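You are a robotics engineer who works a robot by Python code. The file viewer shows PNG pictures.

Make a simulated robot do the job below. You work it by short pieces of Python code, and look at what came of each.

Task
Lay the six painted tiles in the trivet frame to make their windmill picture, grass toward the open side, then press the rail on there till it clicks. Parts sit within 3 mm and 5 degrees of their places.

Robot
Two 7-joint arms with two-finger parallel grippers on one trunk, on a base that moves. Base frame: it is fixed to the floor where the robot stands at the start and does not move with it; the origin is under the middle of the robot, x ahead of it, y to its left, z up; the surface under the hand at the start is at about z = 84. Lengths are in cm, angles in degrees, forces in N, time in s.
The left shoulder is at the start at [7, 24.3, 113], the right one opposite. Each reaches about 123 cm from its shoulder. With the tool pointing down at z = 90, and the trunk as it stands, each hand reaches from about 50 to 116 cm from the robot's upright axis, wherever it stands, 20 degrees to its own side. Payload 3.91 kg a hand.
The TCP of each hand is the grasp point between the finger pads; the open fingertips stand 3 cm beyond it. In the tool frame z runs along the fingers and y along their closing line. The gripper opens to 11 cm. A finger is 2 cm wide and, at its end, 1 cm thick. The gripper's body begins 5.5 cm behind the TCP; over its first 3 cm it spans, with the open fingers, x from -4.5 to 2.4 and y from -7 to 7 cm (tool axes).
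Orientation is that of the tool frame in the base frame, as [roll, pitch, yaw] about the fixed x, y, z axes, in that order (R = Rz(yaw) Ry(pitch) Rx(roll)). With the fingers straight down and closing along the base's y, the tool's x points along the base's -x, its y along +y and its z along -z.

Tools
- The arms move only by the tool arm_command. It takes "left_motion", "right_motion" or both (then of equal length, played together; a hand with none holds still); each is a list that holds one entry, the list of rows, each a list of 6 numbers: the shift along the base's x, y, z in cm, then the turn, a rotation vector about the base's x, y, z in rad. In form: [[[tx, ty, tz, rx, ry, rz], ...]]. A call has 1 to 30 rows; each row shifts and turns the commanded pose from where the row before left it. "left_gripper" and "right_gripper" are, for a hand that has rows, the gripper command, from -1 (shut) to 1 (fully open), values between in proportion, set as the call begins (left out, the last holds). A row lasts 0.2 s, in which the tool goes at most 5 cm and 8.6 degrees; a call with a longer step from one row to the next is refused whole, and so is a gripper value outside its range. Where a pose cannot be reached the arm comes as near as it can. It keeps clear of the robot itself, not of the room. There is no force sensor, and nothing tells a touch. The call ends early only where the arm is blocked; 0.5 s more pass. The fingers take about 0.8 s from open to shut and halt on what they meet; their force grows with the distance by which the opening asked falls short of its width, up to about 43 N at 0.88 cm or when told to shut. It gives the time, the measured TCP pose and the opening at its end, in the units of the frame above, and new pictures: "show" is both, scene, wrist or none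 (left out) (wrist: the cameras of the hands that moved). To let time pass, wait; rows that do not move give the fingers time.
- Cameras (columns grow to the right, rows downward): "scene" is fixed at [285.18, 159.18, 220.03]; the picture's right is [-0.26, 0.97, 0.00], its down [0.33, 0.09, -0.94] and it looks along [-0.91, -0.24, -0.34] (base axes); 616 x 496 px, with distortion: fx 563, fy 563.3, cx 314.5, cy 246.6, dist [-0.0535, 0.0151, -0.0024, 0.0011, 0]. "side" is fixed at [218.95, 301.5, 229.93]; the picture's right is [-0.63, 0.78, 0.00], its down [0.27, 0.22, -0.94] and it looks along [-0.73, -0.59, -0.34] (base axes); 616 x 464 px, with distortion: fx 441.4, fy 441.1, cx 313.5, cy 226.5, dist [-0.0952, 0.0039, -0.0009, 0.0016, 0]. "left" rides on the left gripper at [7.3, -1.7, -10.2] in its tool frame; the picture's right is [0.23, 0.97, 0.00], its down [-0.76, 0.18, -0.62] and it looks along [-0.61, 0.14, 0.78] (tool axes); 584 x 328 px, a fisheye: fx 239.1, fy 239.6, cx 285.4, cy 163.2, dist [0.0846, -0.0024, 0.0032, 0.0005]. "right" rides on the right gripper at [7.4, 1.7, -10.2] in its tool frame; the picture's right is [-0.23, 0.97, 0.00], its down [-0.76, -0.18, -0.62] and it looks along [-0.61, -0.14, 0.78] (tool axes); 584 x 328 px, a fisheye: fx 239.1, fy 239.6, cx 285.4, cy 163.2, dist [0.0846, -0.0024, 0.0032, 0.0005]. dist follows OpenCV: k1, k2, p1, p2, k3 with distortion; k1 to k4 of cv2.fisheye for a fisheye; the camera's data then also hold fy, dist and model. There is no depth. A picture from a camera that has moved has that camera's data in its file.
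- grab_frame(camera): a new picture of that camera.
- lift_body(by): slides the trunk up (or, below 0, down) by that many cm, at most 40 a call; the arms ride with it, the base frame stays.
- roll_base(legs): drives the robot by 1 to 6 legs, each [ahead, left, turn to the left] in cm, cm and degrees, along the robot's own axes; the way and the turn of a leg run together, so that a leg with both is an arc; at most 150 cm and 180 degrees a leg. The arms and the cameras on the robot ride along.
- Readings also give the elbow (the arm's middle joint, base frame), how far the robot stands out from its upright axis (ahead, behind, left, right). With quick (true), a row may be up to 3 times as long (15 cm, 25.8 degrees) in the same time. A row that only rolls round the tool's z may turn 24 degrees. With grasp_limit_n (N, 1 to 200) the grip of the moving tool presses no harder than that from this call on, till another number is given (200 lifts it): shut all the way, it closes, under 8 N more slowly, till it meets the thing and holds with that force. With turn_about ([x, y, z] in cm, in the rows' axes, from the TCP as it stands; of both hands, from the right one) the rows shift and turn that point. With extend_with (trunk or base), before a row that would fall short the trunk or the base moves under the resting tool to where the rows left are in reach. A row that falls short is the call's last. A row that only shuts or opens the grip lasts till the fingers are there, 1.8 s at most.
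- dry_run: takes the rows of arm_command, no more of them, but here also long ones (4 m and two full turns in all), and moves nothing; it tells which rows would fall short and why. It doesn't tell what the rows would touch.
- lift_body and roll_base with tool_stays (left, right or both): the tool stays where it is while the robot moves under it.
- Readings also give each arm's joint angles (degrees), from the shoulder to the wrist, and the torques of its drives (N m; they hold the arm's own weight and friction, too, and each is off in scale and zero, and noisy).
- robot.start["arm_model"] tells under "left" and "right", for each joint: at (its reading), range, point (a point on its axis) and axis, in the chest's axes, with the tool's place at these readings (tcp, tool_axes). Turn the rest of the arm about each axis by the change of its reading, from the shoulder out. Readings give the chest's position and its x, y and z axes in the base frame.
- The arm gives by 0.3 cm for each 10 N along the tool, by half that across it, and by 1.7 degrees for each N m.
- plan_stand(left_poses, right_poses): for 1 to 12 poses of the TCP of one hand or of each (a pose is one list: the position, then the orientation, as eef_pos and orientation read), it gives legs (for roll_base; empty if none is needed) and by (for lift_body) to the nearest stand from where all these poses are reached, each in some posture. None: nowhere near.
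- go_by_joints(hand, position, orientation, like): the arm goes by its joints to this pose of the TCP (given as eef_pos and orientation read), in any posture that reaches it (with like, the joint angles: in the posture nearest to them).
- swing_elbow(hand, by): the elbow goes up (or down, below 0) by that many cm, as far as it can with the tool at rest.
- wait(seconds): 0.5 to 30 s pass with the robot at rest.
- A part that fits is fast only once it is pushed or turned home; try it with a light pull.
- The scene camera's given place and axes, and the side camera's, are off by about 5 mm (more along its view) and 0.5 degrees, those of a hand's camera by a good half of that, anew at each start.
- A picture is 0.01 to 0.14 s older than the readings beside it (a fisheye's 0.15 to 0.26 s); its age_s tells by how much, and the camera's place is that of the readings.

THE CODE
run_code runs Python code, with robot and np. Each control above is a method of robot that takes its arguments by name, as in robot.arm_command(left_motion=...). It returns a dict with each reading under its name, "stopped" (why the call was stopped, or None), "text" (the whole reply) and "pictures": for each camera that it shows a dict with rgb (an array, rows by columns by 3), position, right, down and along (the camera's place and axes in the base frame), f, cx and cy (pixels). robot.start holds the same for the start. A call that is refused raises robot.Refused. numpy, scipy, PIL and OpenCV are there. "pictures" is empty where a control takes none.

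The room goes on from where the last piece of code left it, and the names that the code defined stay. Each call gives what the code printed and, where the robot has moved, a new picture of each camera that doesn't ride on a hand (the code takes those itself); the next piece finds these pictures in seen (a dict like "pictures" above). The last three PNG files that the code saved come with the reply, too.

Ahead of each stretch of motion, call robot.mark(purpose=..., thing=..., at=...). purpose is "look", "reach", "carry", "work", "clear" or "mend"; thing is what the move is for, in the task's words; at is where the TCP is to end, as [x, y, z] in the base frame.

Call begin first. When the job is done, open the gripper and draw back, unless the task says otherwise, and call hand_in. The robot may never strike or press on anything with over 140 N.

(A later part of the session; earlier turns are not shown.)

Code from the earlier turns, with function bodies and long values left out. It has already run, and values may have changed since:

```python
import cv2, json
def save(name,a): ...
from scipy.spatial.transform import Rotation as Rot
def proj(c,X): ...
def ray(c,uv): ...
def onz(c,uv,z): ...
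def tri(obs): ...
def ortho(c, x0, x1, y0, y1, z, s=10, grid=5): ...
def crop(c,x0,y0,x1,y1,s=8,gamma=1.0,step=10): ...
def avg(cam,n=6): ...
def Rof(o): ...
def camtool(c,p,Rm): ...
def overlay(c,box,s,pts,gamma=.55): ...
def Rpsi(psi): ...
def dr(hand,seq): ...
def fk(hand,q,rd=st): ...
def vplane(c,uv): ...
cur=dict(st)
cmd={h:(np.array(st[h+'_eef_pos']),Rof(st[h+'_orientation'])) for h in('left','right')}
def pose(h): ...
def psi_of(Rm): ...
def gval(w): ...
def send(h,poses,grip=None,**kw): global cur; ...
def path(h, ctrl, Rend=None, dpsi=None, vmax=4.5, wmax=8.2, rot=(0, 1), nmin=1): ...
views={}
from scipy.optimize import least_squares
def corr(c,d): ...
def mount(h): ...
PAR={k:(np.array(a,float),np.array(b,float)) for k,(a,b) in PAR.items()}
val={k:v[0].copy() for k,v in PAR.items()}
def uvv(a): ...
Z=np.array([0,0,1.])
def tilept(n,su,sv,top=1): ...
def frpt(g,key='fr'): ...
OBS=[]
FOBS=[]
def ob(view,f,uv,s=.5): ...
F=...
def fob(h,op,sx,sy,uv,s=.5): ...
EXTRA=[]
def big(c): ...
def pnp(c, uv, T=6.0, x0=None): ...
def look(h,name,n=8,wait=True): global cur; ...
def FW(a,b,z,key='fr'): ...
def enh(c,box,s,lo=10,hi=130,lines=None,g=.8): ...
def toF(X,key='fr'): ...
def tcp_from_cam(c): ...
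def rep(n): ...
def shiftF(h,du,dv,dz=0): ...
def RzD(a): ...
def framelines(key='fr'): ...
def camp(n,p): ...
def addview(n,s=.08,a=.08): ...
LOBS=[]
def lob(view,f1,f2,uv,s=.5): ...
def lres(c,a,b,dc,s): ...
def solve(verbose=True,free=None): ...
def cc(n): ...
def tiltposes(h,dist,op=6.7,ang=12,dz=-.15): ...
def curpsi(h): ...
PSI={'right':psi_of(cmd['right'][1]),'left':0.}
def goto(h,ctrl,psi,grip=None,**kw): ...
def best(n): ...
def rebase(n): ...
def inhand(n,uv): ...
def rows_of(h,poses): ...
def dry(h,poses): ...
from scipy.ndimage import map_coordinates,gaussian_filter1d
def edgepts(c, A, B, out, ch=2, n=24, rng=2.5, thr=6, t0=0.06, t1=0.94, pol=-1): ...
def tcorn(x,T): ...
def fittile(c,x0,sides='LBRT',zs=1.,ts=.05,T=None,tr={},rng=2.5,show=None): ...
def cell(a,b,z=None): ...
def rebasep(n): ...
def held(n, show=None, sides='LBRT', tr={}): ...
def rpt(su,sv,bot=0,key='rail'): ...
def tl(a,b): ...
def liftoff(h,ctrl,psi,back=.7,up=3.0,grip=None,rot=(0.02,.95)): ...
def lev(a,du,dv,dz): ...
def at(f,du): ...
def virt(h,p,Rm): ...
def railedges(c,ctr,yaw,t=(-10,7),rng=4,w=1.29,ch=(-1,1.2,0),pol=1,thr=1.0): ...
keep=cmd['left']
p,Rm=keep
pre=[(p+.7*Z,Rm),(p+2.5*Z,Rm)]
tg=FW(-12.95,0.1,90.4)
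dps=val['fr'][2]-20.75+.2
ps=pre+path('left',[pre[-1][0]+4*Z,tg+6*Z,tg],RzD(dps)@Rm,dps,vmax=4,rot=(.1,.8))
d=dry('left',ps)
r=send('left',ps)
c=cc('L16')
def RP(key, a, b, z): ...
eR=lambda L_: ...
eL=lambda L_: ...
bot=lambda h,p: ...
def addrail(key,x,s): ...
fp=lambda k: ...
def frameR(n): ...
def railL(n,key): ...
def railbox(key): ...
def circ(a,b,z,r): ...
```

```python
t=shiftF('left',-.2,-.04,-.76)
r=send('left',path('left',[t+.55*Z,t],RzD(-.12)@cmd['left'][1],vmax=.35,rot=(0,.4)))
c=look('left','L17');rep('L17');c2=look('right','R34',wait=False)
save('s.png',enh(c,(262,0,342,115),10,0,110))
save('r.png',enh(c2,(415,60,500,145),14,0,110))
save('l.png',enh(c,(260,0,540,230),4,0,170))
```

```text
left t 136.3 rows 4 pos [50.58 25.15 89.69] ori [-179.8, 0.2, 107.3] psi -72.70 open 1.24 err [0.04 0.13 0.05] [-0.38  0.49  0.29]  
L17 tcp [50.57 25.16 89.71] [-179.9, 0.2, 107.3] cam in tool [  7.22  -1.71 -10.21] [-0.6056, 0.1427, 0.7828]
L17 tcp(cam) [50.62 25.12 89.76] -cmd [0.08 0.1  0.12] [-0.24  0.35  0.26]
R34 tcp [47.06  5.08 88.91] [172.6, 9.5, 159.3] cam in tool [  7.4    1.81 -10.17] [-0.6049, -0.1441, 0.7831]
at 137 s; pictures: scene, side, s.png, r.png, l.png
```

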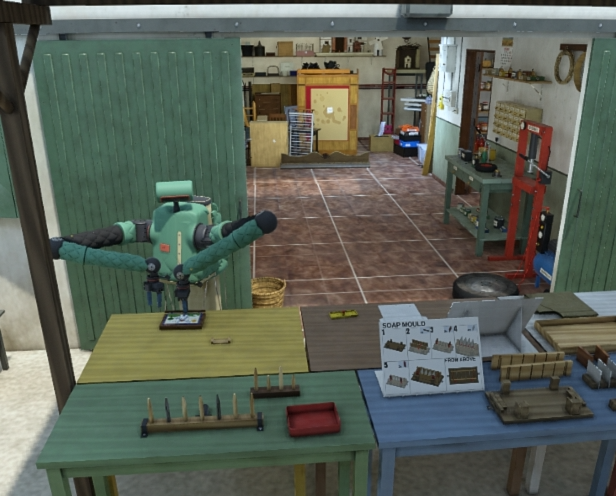

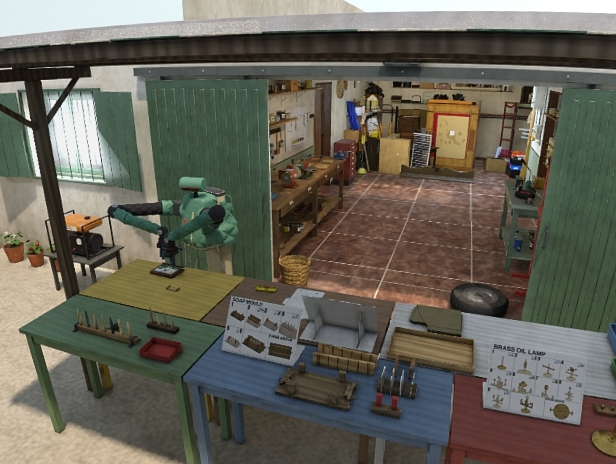

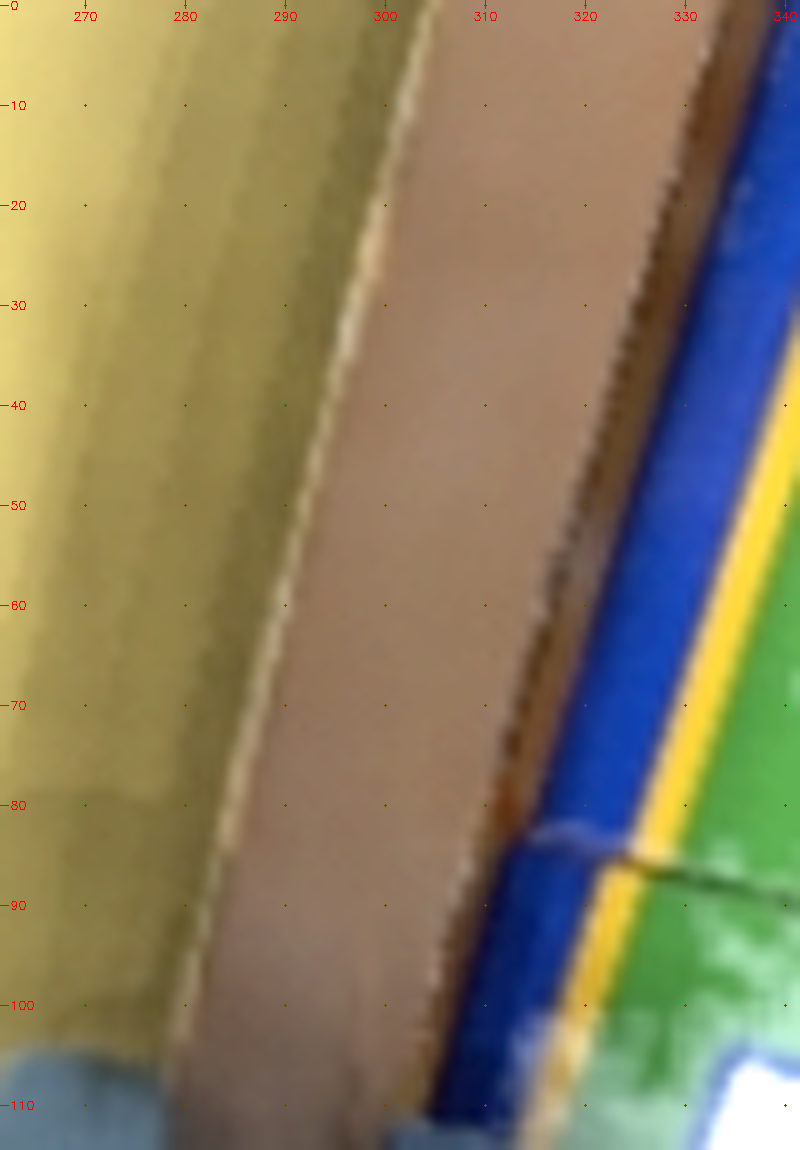

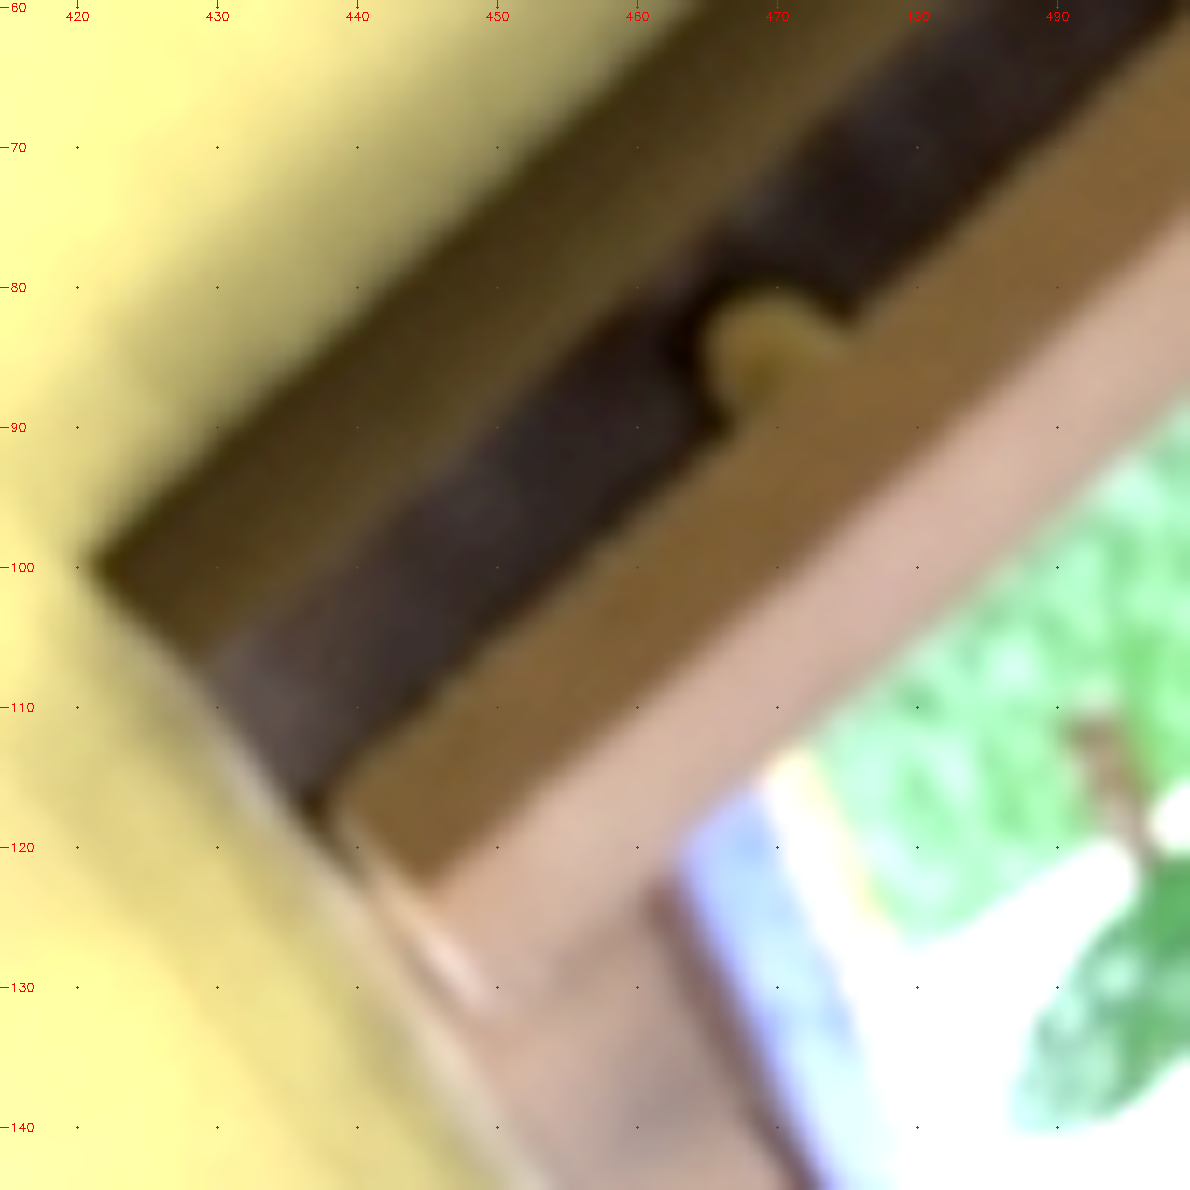

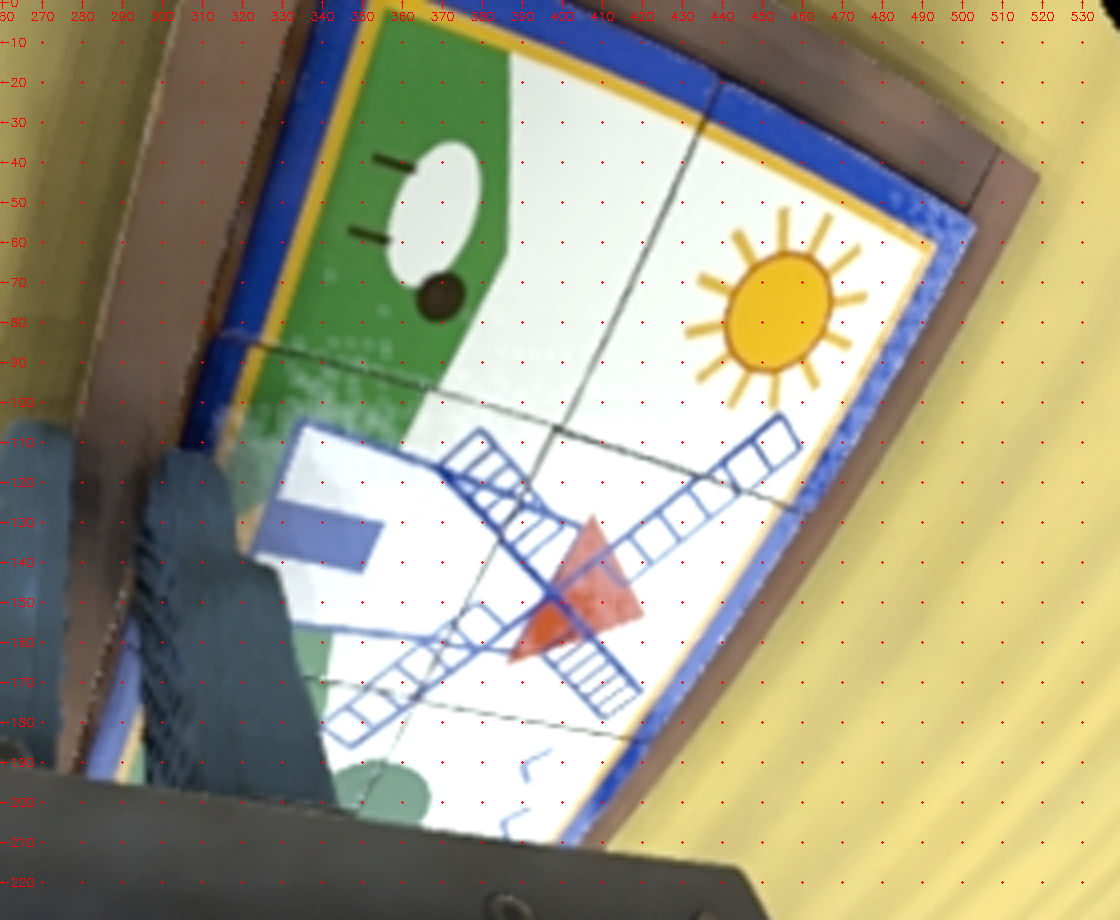

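```python
ZT=86.33
def tie(n,ref,box=(-11.0,-.3,-4.5,8.5),excl=(-8.2,-6.5,2.5)):
    a,b=np.meshgrid(np.arange(box[0],box[1],.06),np.arange(box[2],box[3],.06));a=a.ravel();b=b.ravel()
    k=~((a<excl[0])&(b>excl[1])&(b<excl[2]));a=a[k];b=b[k]
    u,v=uvv(val['fr'][2]);X=np.r_[val['fr'][:2],ZT]+a[:,None]*u+b[:,None]*v
    def prep(c,s):
        g=c['rgb'].astype(np.float32)[...,0];return cv2.GaussianBlur(g,(0,0),s)-cv2.GaussianBlur(g,(0,0),s+5)
    addview(n,.2,.25);x=val['v'+ref].copy()
    for s in(3,1.5,.8):
        I0=prep(views[ref],s);I1=prep(views[n],s);r0=map_coordinates(I0,proj(cc(ref),X)[:,::-1].T,order=1,mode='nearest')
        base=corr(views[n],val['d'+views[n]['hand']])
        f=lambda x:np.r_[(map_coordinates(I1,proj(corr(base,x),X)[:,::-1].T,order=1,mode='nearest')-r0)/40,(x-val['v'+ref])/np.array([.3,.3,.3,.15,.15,.15])]
        o=least_squares(f,x,diff_step=None,x_scale=.1,loss='soft_l1',f_scale=.3,jac='3-point');x=o.x
    val['v'+n]=x;print(n,'v',x,'rms',np.sqrt((o.fun**2).mean())*40)
tie('L17','L16')
addview('R34',.01,.01);PAR['vR34']=(val['vR33'].copy(),PAR['vR34'][1]);val['vR34']=val['vR33'].copy()
print('hole check',proj(cc('R34'),fp('FRb')(val)),proj(cc('R33'),fp('FRb')(val)))
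OBS.clear();LOBS.clear()
x0=val['r1'].copy();x0[:3]+=toF(best('L17')[0])-toF(best('L16')[0]);print('by hand',x0)
addrail('r2',x0,[1,1,.07,.2,.2,2])
railL('L17','r2')
ob('R34',RP('r2',-1,eR,bot),(437.7,116.7),.6);ob('R34',RP('r2',-1,eR,0),(445,123.5),.5);ob('R34',RP('r2',1,eR,0),(450.5,133.5),.9)
lob('R34',RP('r2',-1,-9,bot),RP('r2',-1,9,bot),[(450,105.3),(460,96.3),(490,69)],.6)
lob('R34',RP('r2',-1,-9,0),RP('r2',-1,9,0),[(460,110),(480,91.7),(497,76)],.6)
ob('R34',RP('r2',0,-7.0,lambda h,p:h+p['pin'][0]),(469.3,85),.4)
solve(2,['r2'])
c=cc('L17');print('tile fronts',toF(onz(c,[(337.7,2),(327,38),(315,78),(312,85),(305,108),(291.3,160),(280.5,192)],ZT)))
save('r.png',enh(cc('R34'),(415,45,520,150),11,0,120,railbox('r2')+framelines()+[circ(-val['fd'][7],-7,85.12,.3)]))
```

```text
L17 v [ 0.04 -0.12 -0.14 -0.18  0.03  0.06] rms 4.455832690551885
hole check [420.33  99.55] [420.51  99.4 ]
by hand [-12.95   0.08  87.14  -0.18   0.03   0.16]
r2 [-12.95   0.05  87.15  -0.19  -0.01   0.16] +- [0.02 0.02 0.04 0.18 0.2  0.17]
rms 0.7733051066645551
tile fronts [[-11.94   7.76  86.33]
 [-11.93   5.75  86.33]
 [-11.92   3.33  86.33]
 [-11.97   2.86  86.33]
 [-11.96   1.28  86.33]
 [-11.81  -2.94  86.33]
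 [-11.86  -6.36  86.33]]
at 137 s; pictures: r.png
```

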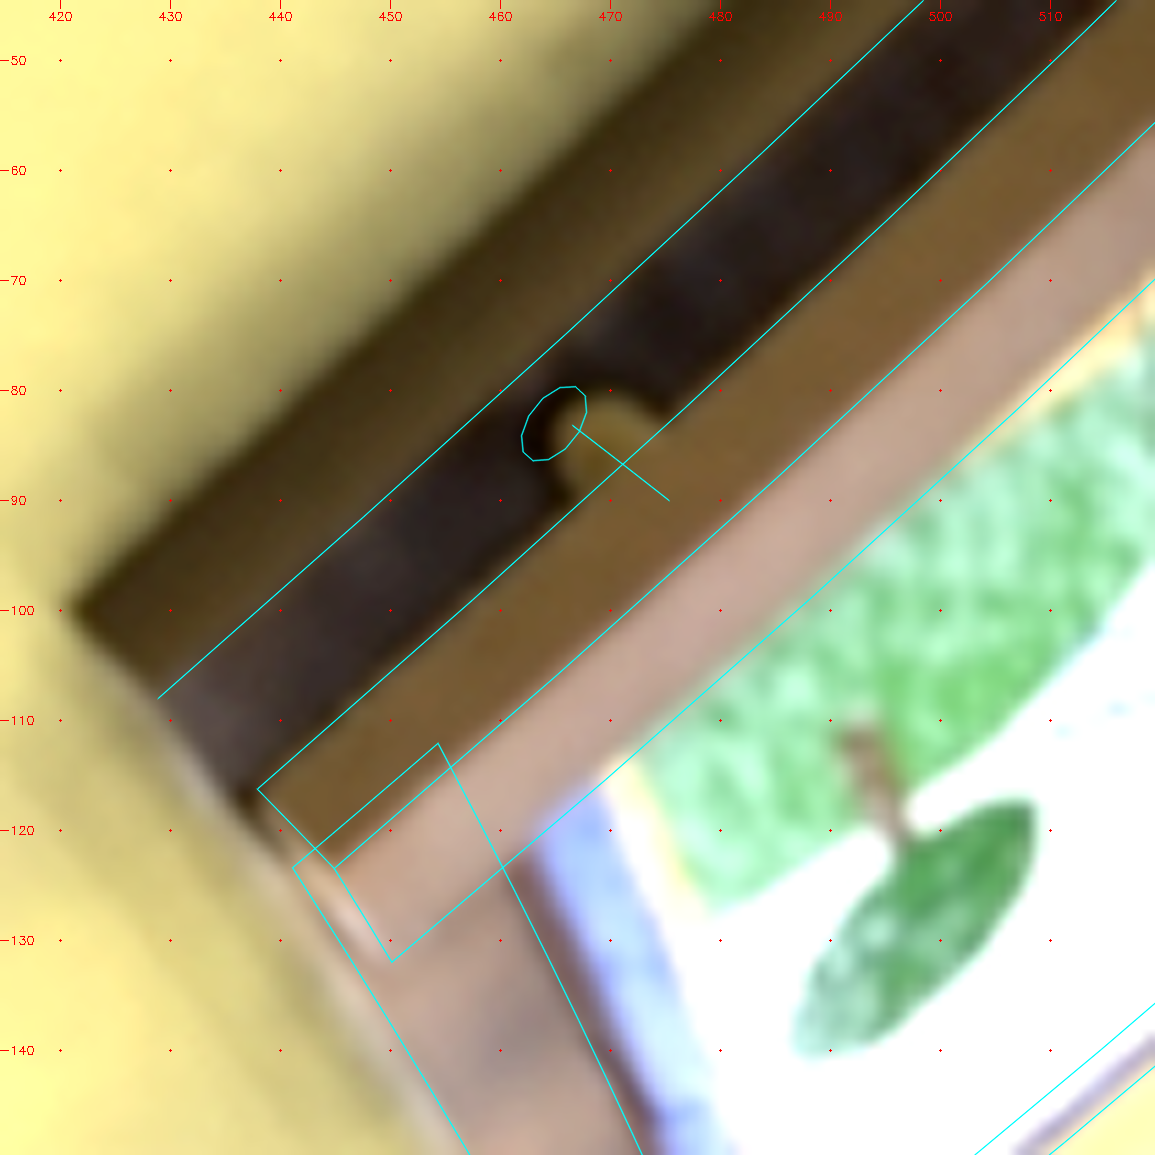

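```python
Rc=RzD(-.1)@cmd['left'][1]
r=send('left',[(shiftF('left',a,b,z),Rc) for a,b,z in[(.12,-.05,-.03),(.13,-.05,-.15),(.13,-.05,-.32),(.13,-.05,-.45)]])
print(r['left_joint torques'],views['L17']['tp'])
c=look('left','L18');rep('L18');c2=look('right','R35',wait=False)
save('s.png',enh(c,(262,0,342,115),10,0,110))
save('r.png',enh(c2,(415,20,560,145),9,0,110))
tie('L18','L16');print('tcp',toF(best('L18')[0]),'was',toF(best('L17')[0]))
```

```text
left t 137.8 rows 4 pos [50.62 25.19 89.47] ori [179.6, 0.1, 106.9] psi -73.10 open 1.24 err [-0.06  0.18  0.28] [-0.11 -0.05 -0.01]  
[24.12, 17.6, 11.17, 1.52, 0.17, 0.51, -0.13] [50.57 25.16 89.71]
L18 tcp [50.62 25.19 89.47] [179.6, 0.1, 106.8] cam in tool [  7.21  -1.83 -10.27] [-0.6051, 0.1437, 0.783]
L18 tcp(cam) [50.56 25.12 89.57] -cmd [-0.12  0.11  0.38] [-0.   -0.06 -0.01]
R35 tcp [47.06  5.08 88.9 ] [172.6, 9.5, 159.3] cam in tool [  7.41   1.82 -10.17] [-0.6049, -0.1441, 0.7831]
L18 v [ 0.15 -0.19 -0.03 -0.14 -0.02 -0.03] rms 4.265610114750969
tcp [-12.99   0.32  89.5 ] was [-13.03   0.29  89.82]
at 138 s; pictures: scene, side, s.png, r.png
```

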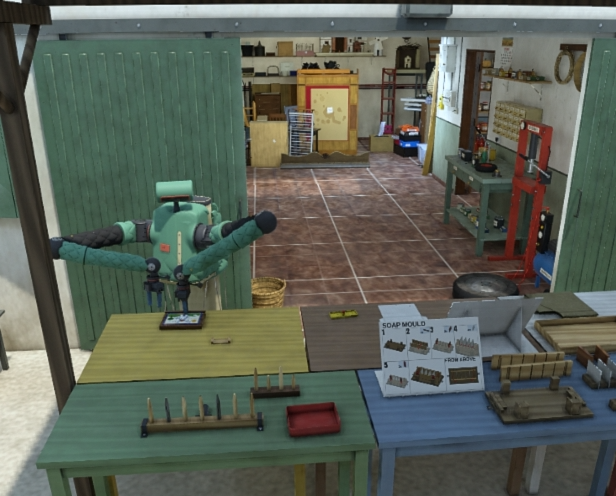

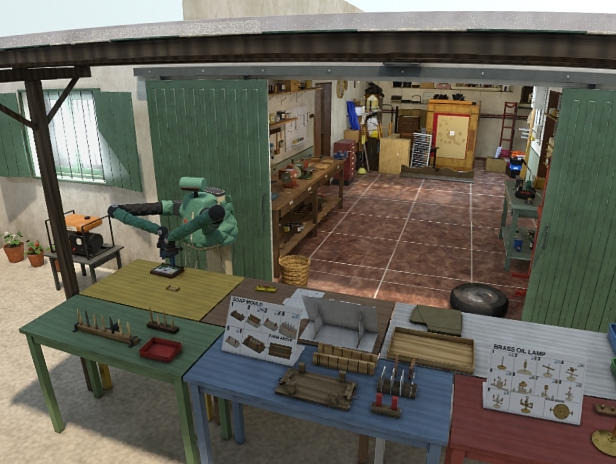

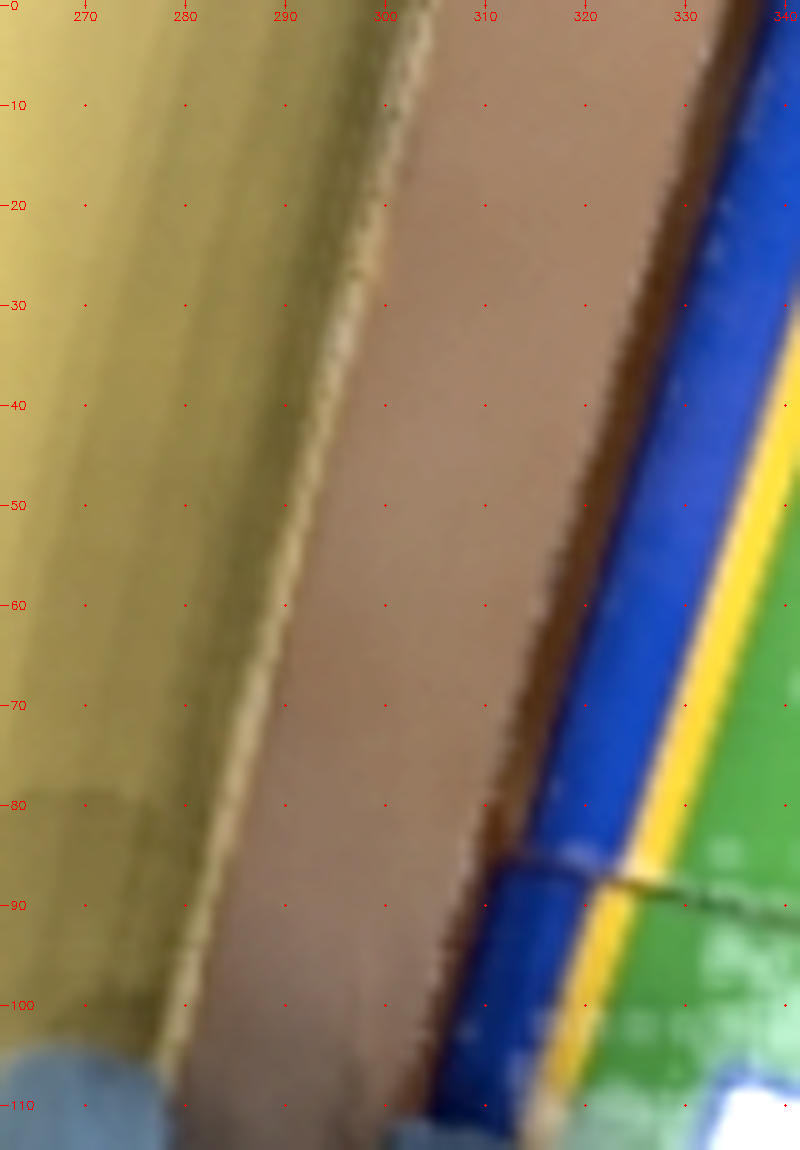

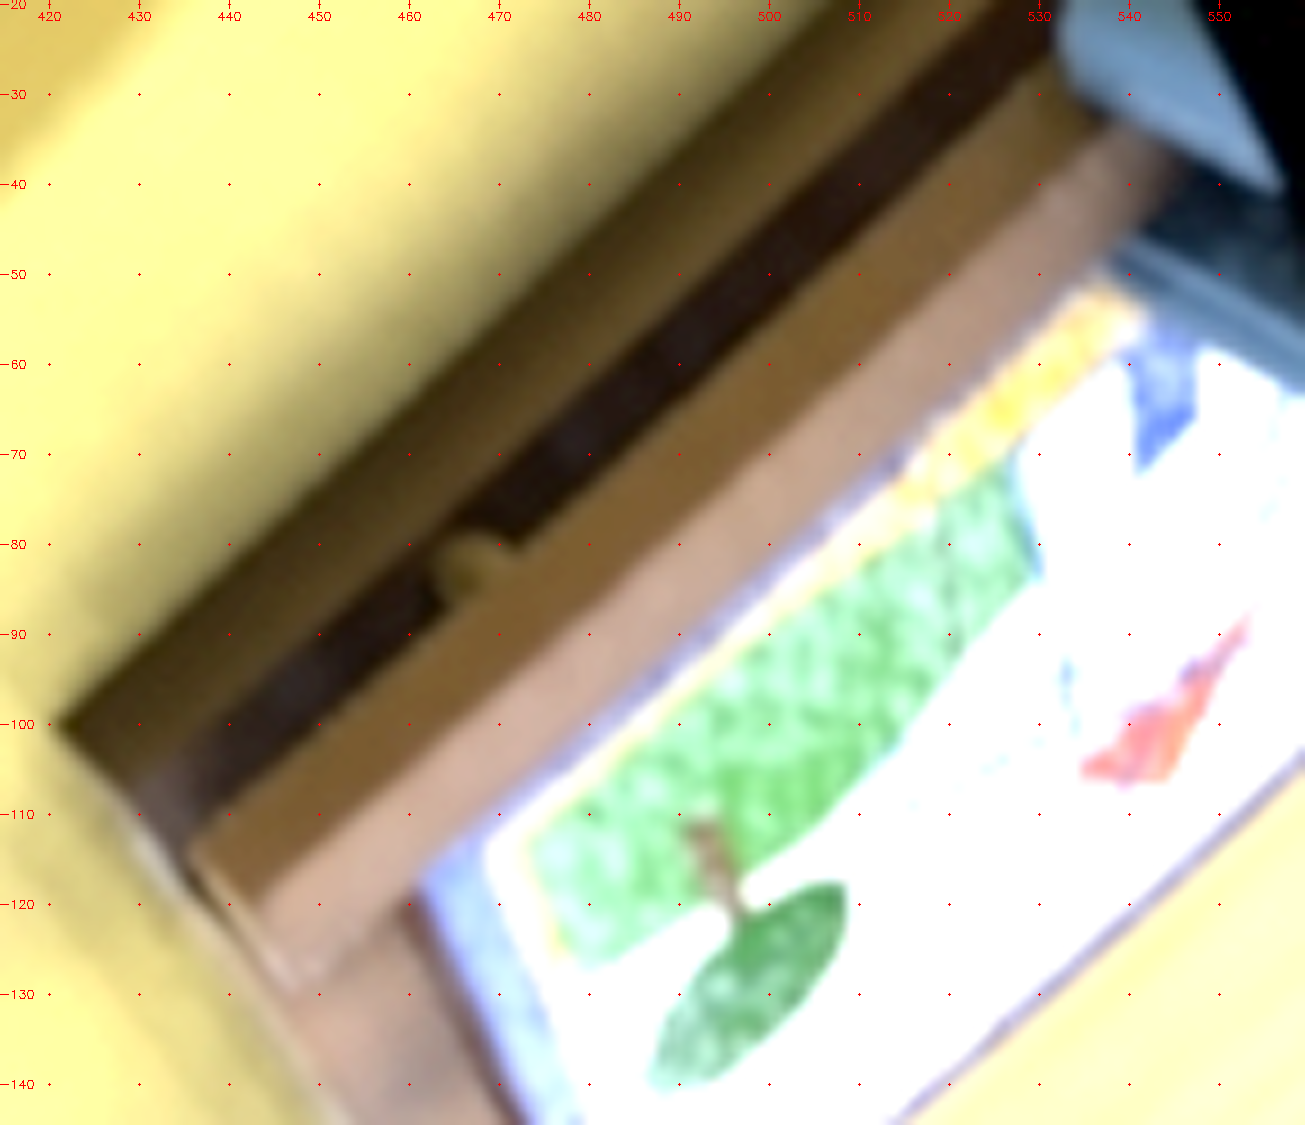

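```python
r=send('left',[(shiftF('left',a,b,z),cmd['left'][1]) for a,b,z in[(.06,-.05,-.1),(.08,-.06,-.22)]])
print(r['left_joint torques'])
c=look('left','L19');rep('L19');c2=look('right','R36',wait=False)
save('s.png',enh(c,(262,0,342,115),10,0,110))
save('r.png',enh(c2,(415,20,560,145),9,0,110))
tie('L19','L16');print('tcp',toF(best('L19')[0]),'was',toF(best('L18')[0]))
```

```text
left t 138.9 rows 2 pos [50.63 25.19 89.47] ori [179.7, 0.0, 106.9] psi -73.10 open 1.24 err [-0.14  0.22  0.5 ] [-0.04  0.07 -0.01]  
[23.71, 18.07, 10.0, -2.55, -0.96, 0.75, -0.02]
L19 tcp [50.63 25.19 89.47] [179.8, 0.0, 106.9] cam in tool [  7.41  -1.71 -10.15] [-0.6068, 0.1408, 0.7824]
L19 tcp(cam) [50.61 25.31 89.46] -cmd [-0.17  0.33  0.49] [-0.09  0.24 -0.04]
R36 tcp [47.05  4.99 88.8 ] [172.6, 9.5, 159.3] cam in tool [  7.44   1.9  -10.27] [-0.605, -0.1441, 0.783]
L19 v [ 0.01  0.   -0.02 -0.12  0.07  0.04] rms 4.337244894931197
tcp [-12.97   0.31  89.5 ] was [-12.99   0.32  89.5 ]
at 139 s; pictures: scene, side, s.png, r.png
```

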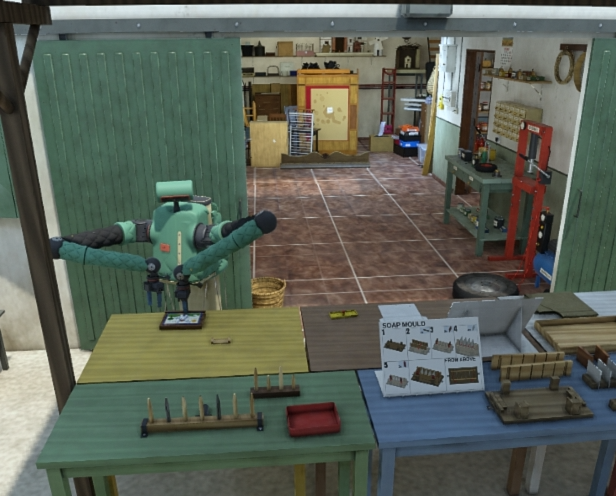

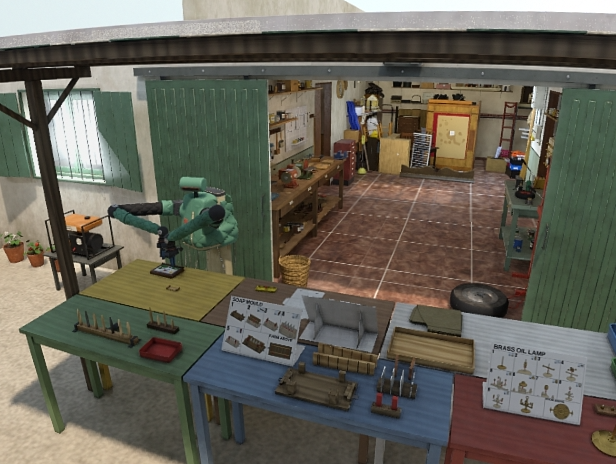

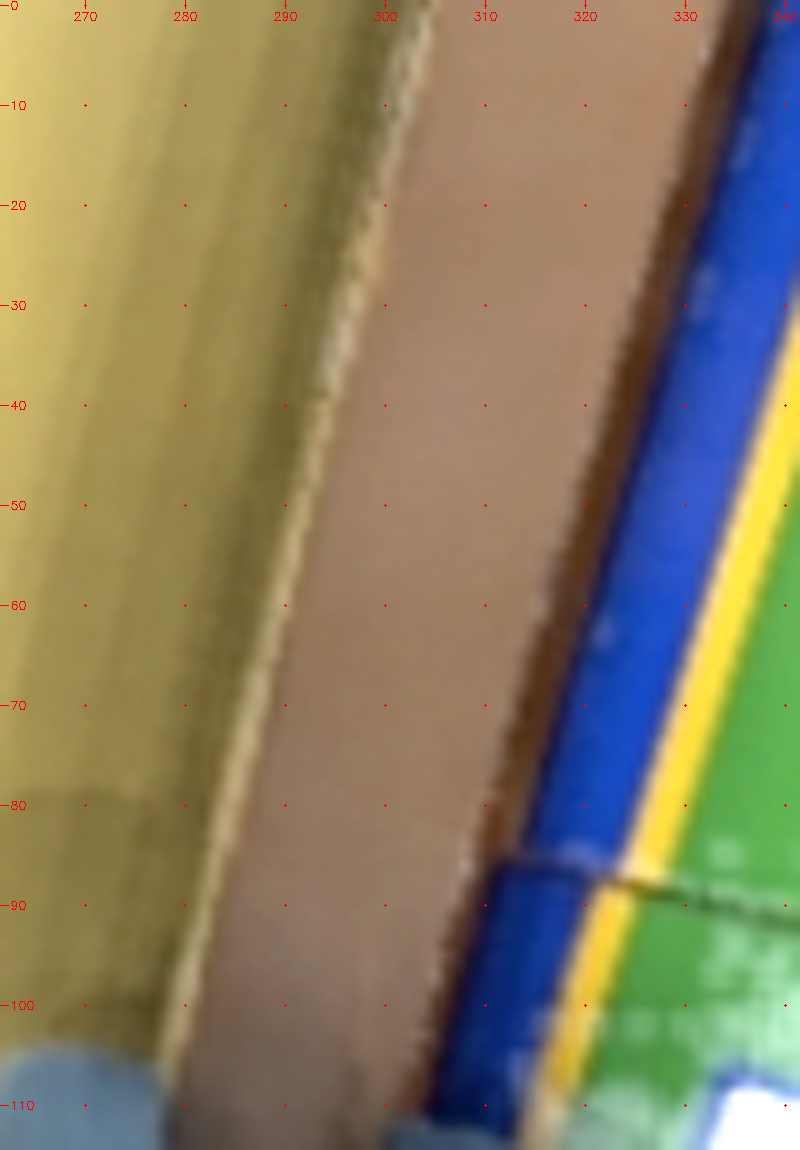

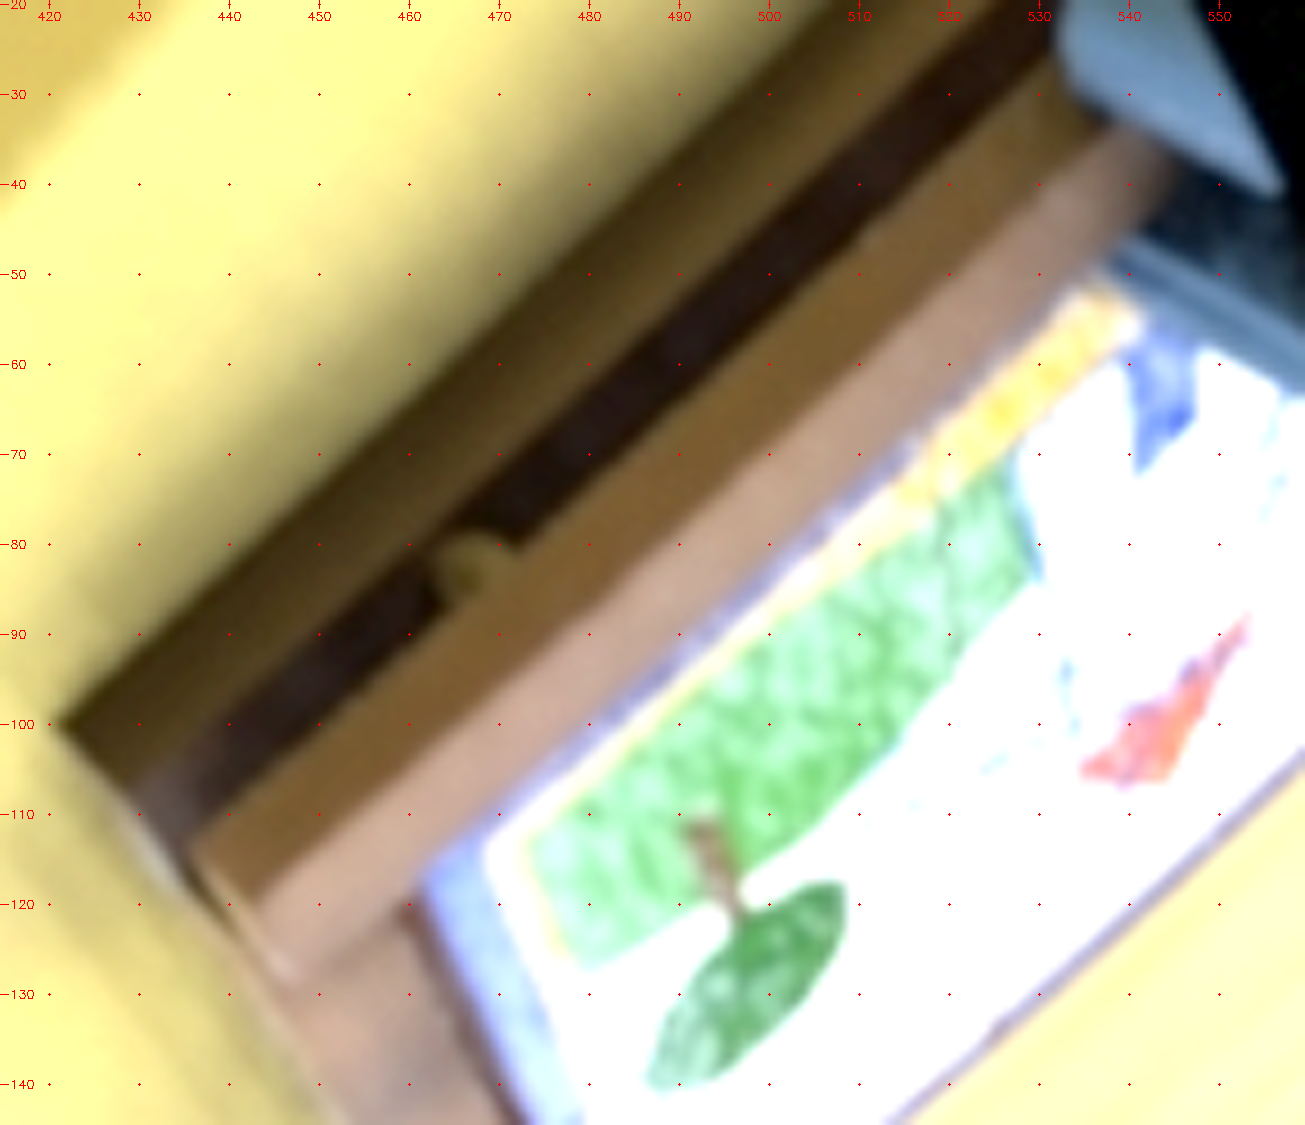

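```python
R36=avg('right',24);R36.update({k:views['R36'][k] for k in('hand','tp','tR','open','cmd')})
for k in('position','right','down','along'): R36[k]=views['R33'][k]
views['R36']=R36;addview('R36',.01,.01);val['vR36']=val['vR33'].copy()
def shift(a,b,box):
    x0,y0,x1,y1=box;A=a['rgb'][y0:y1,x0:x1,1].astype(np.float32);B=b['rgb'][y0:y1,x0:x1,1].astype(np.float32)
    return cv2.findTransformECC(A,B,np.eye(2,3,dtype=np.float32),cv2.MOTION_TRANSLATION)[1][:,2]
print('image shift',shift(views['R33'],R36,(480,122,520,170)),shift(views['R33'],R36,(405,80,432,104)),shift(views['R32'],R36,(480,122,520,170)))
pb,Rb=best('L19');hw=.62
fing=[[pb+Rb@np.array(q) for q in[(-1,s*hw,0),(-1,s*hw,3),(-1,s*(hw+1),3),(-1,s*(hw+1),2)]] for s in(-1,1)]+[[pb+Rb@np.array(q) for q in[(-1,-hw-1,3),(1,-hw-1,3)]]]
x=val['r2'].copy();x[:3]+=toF(pb)-toF(best('L17')[0]);addrail('r3',x,[1,1,.07,.2,.2,2]);print(x)
save('l.png',enh(cc('R36'),(505,10,570,75),16,0,200,fing+railbox('r3')))
save('r.png',np.hstack([enh(views['R32'],(450,68,482,100),20,0,90),enh(R36,(450,68,482,100),20,0,90)]))
save('s.png',np.hstack([enh(views['R33'],(460,76,492,108),20,0,90),enh(R36,(417,96,449,128),20,0,130)]))
```

```text
image shift [-0.07  0.29] [0.34 0.66] [-0.15  0.45]
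[-12.89   0.08  86.83  -0.19  -0.01   0.16]
at 139 s; pictures: l.png, r.png, s.png
```

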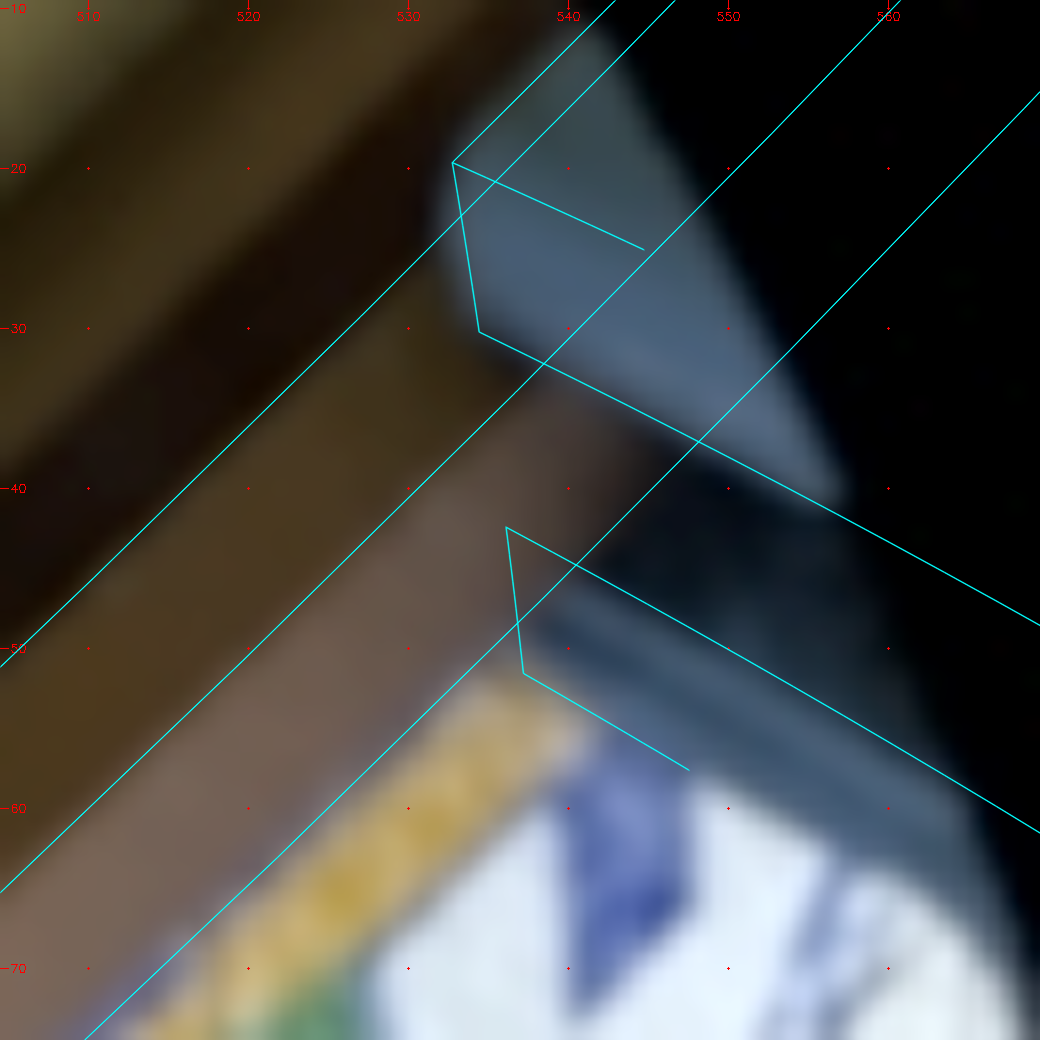

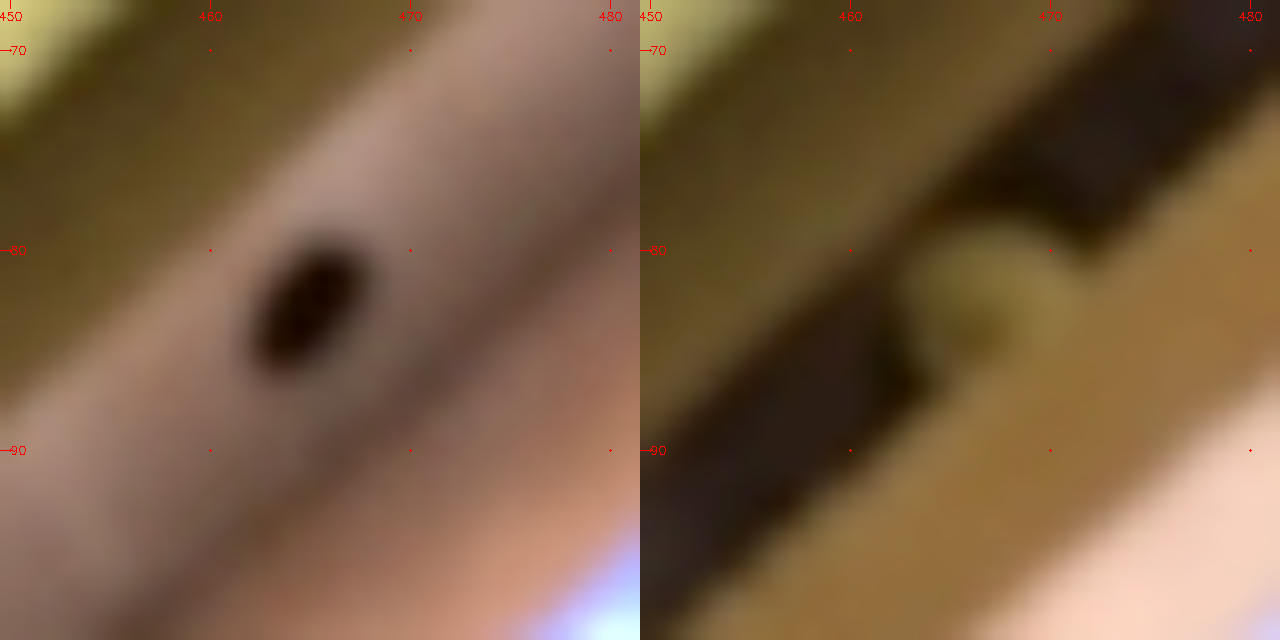

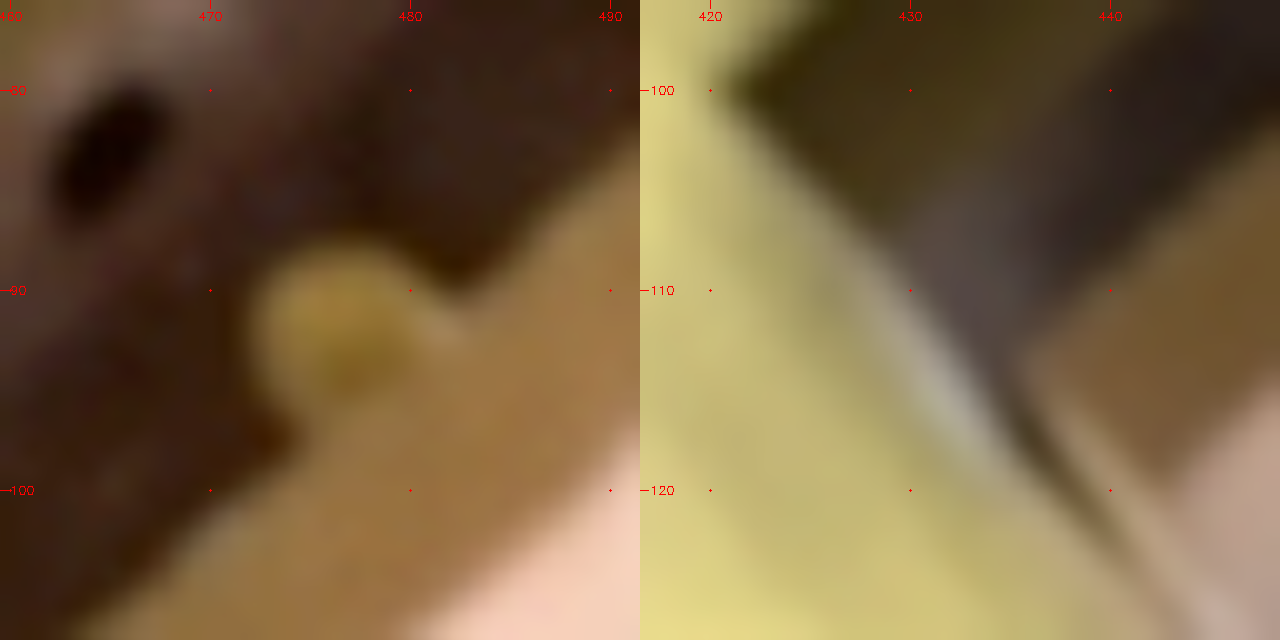

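```python
addview('R32',.01,.01);val['vR32']=val['vR33'].copy()
for k in('position','right','down','along'): views['R32'][k]=views['R33'][k]
c=cc('R32')
ln=[[FW(-12.0,-9.05,z),FW(-12.0,3,z)] for z in(85.12,86.33)]+[[FW(-12.0,-9.05,85.12),FW(-12.0,-9.05,86.33),FW(0,-9.05,86.33)]]
save('l.png',enh(c,(425,45,535,135),12,0,140,ln+framelines()))
# profiles across the pin's axis: hole in R32, pin in R33 and R36
def lateral(c,X,img,half=.8):
    d=X-c['position'];d[2]=0;d/=np.linalg.norm(d);w=np.array([-d[1],d[0],0]);s=np.arange(-half,half+.001,.02)
    q=proj(c,X+s[:,None]*w);return s,map_coordinates(img,q[:,::-1].T,order=3),w
H=FW(-val['fd'][7],-7.0,85.12)
s,p_,w=lateral(c,H,c['rgb'][...,0].astype(float));bg=np.interp(s,[s[0],s[-1]],[p_[:8].mean(),p_[-8:].mean()]);q=np.clip(bg-p_-.4*(bg-p_).max(),0,None);print('hole',(s*q).sum()/q.sum(),'width',(q>0).sum()*.02,toF(w+FW(0,0,0)))
for dz in(0.,.1,.2):
    s,p_,w=lateral(cc('R36'),H+dz*Z,R36['rgb'][...,0].astype(float),.55);q=np.clip(p_-(p_.max()+p_.min())/2,0,None)
    print('pin',dz,(s*(q>0)).sum()/(q>0).sum(),'width',(q>0).sum()*.02,p_[::4].round())
```

```text
hole -0.008961764137851786 width 0.58 [-0.31  0.95  0.  ]
pin 0.0 0.10000000000000053 width 0.56 [ 9.  9.  7.  9. 15. 22. 25. 28. 32. 34. 33. 27. 16.  8.]
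pin 0.1 0.10000000000000053 width 0.6 [15. 13. 12. 13. 20. 25. 26. 29. 33. 37. 37. 33. 21. 10.]
pin 0.2 -0.04272727272727232 width 0.88 [30. 28. 26. 23. 27. 29. 28. 29. 34. 39. 41. 38. 26. 12.]
at 139 s; pictures: l.png
```

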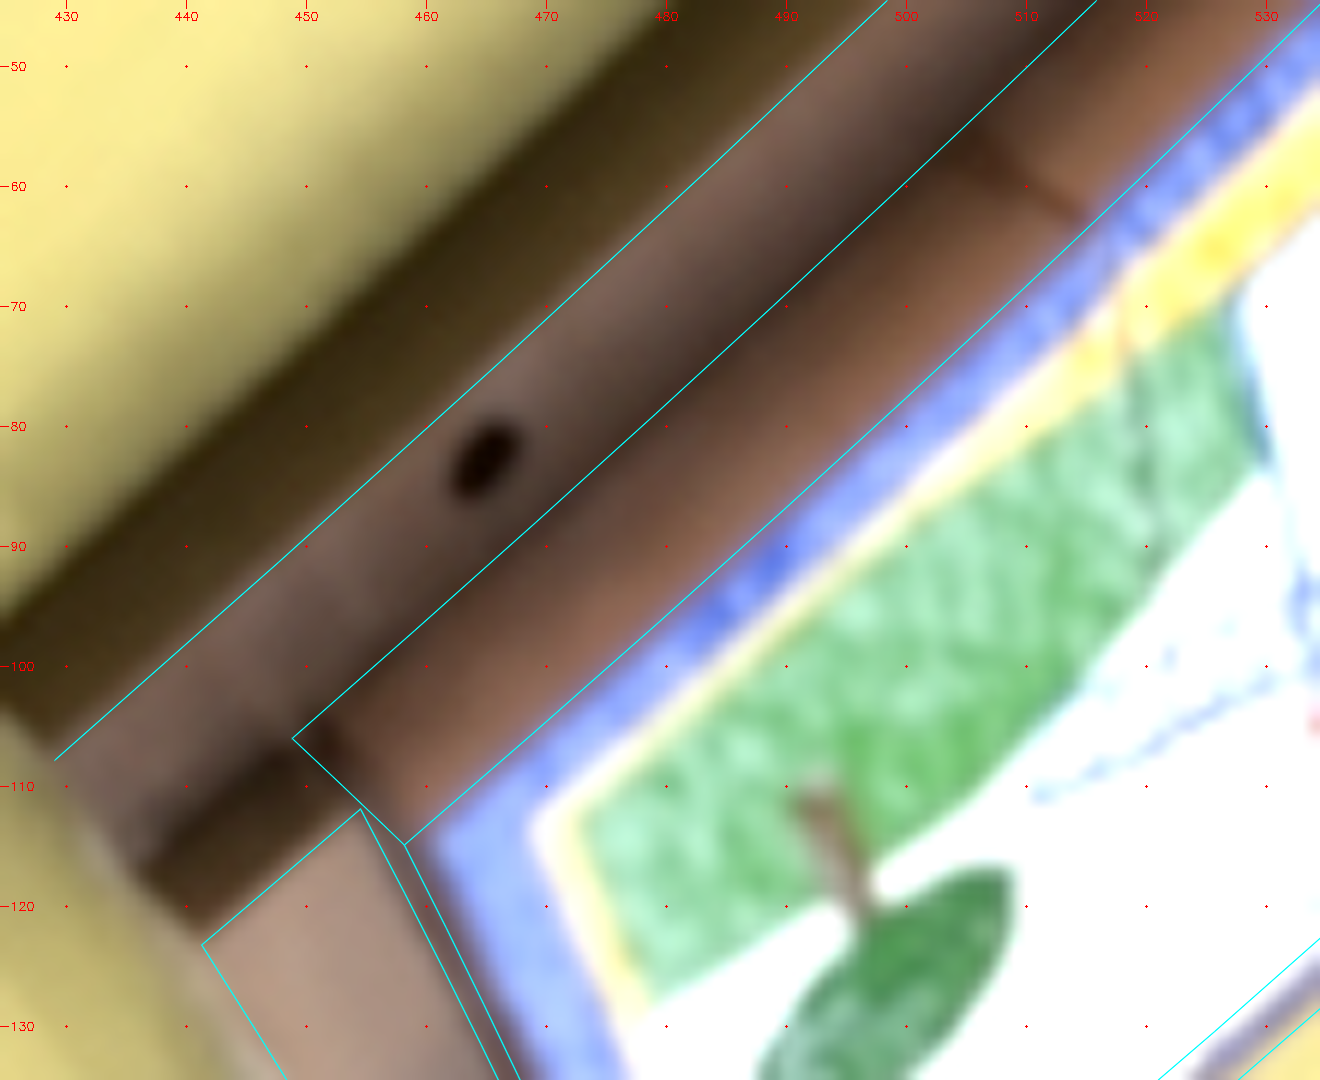

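```python
Rc=cmd['left'][1]
r=send('left',[(shiftF('left',a,b,z),Rc) for a,b,z in[(0,0,.36),(-.02,-.07,.38),(-.02,-.07,.3),(-.02,-.07,.1)]])
print(r['left_joint torques'])
def lookR(name):
    c=look('right',name,n=16,wait=False)
    for k in('position','right','down','along'): c[k]=views['R33'][k]
    addview(name,.01,.01);val['v'+name]=val['vR33'].copy()
    print('image shift',shift(views['R33'],c,(480,125,520,170)))
    for dz in(0.,.1):
        s,p_,w=lateral(cc(name),H+dz*Z,c['rgb'][...,0].astype(float),.55);print('pin',dz,p_[::4].round())
    return c
c=look('left','L20');rep('L20');c2=lookR('R37')
save('s.png',enh(c,(262,0,342,115),10,0,110))
save('r.png',enh(c2,(415,20,560,145),9,0,110))
tie('L20','L16');print('tcp',toF(best('L20')[0]),'was',toF(best('L19')[0]))
```

```text
left t 140.3 rows 4 pos [50.7  25.16 89.42] ori [179.8, -0.1, 107.0] psi -73.00 open 1.24 err [-0.08  0.26  0.35] [0.03 0.2  0.09]  
[24.73, 17.55, 11.87, 0.86, 0.18, 0.77, -0.09]
L20 tcp [50.7  25.15 89.42] [179.7, -0.1, 107.0] cam in tool [  7.23  -1.72 -10.17] [-0.6061, 0.1408, 0.7829]
L20 tcp(cam) [50.72 25.11 89.43] -cmd [-0.06  0.21  0.36] [0.07 0.2  0.1 ]
R37 tcp [47.07  5.01 88.81] [172.6, 9.5, 159.3] cam in tool [  7.42   1.9  -10.27] [-0.605, -0.1442, 0.7831]
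image shift [-0.23  0.2 ]
pin 0.0 [ 7.  7.  8. 14. 21. 25. 28. 31. 34. 34. 29. 18.  8.  7.]
pin 0.1 [13. 11. 13. 20. 25. 26. 29. 33. 37. 39. 35. 23.  9.  7.]
L20 v [ 0.03 -0.18 -0.12 -0.29  0.13  0.26] rms 4.300867111240664
tcp [-12.93   0.27  89.45] was [-12.97   0.32  89.5 ]
at 141 s; pictures: scene, side, s.png, r.png
```

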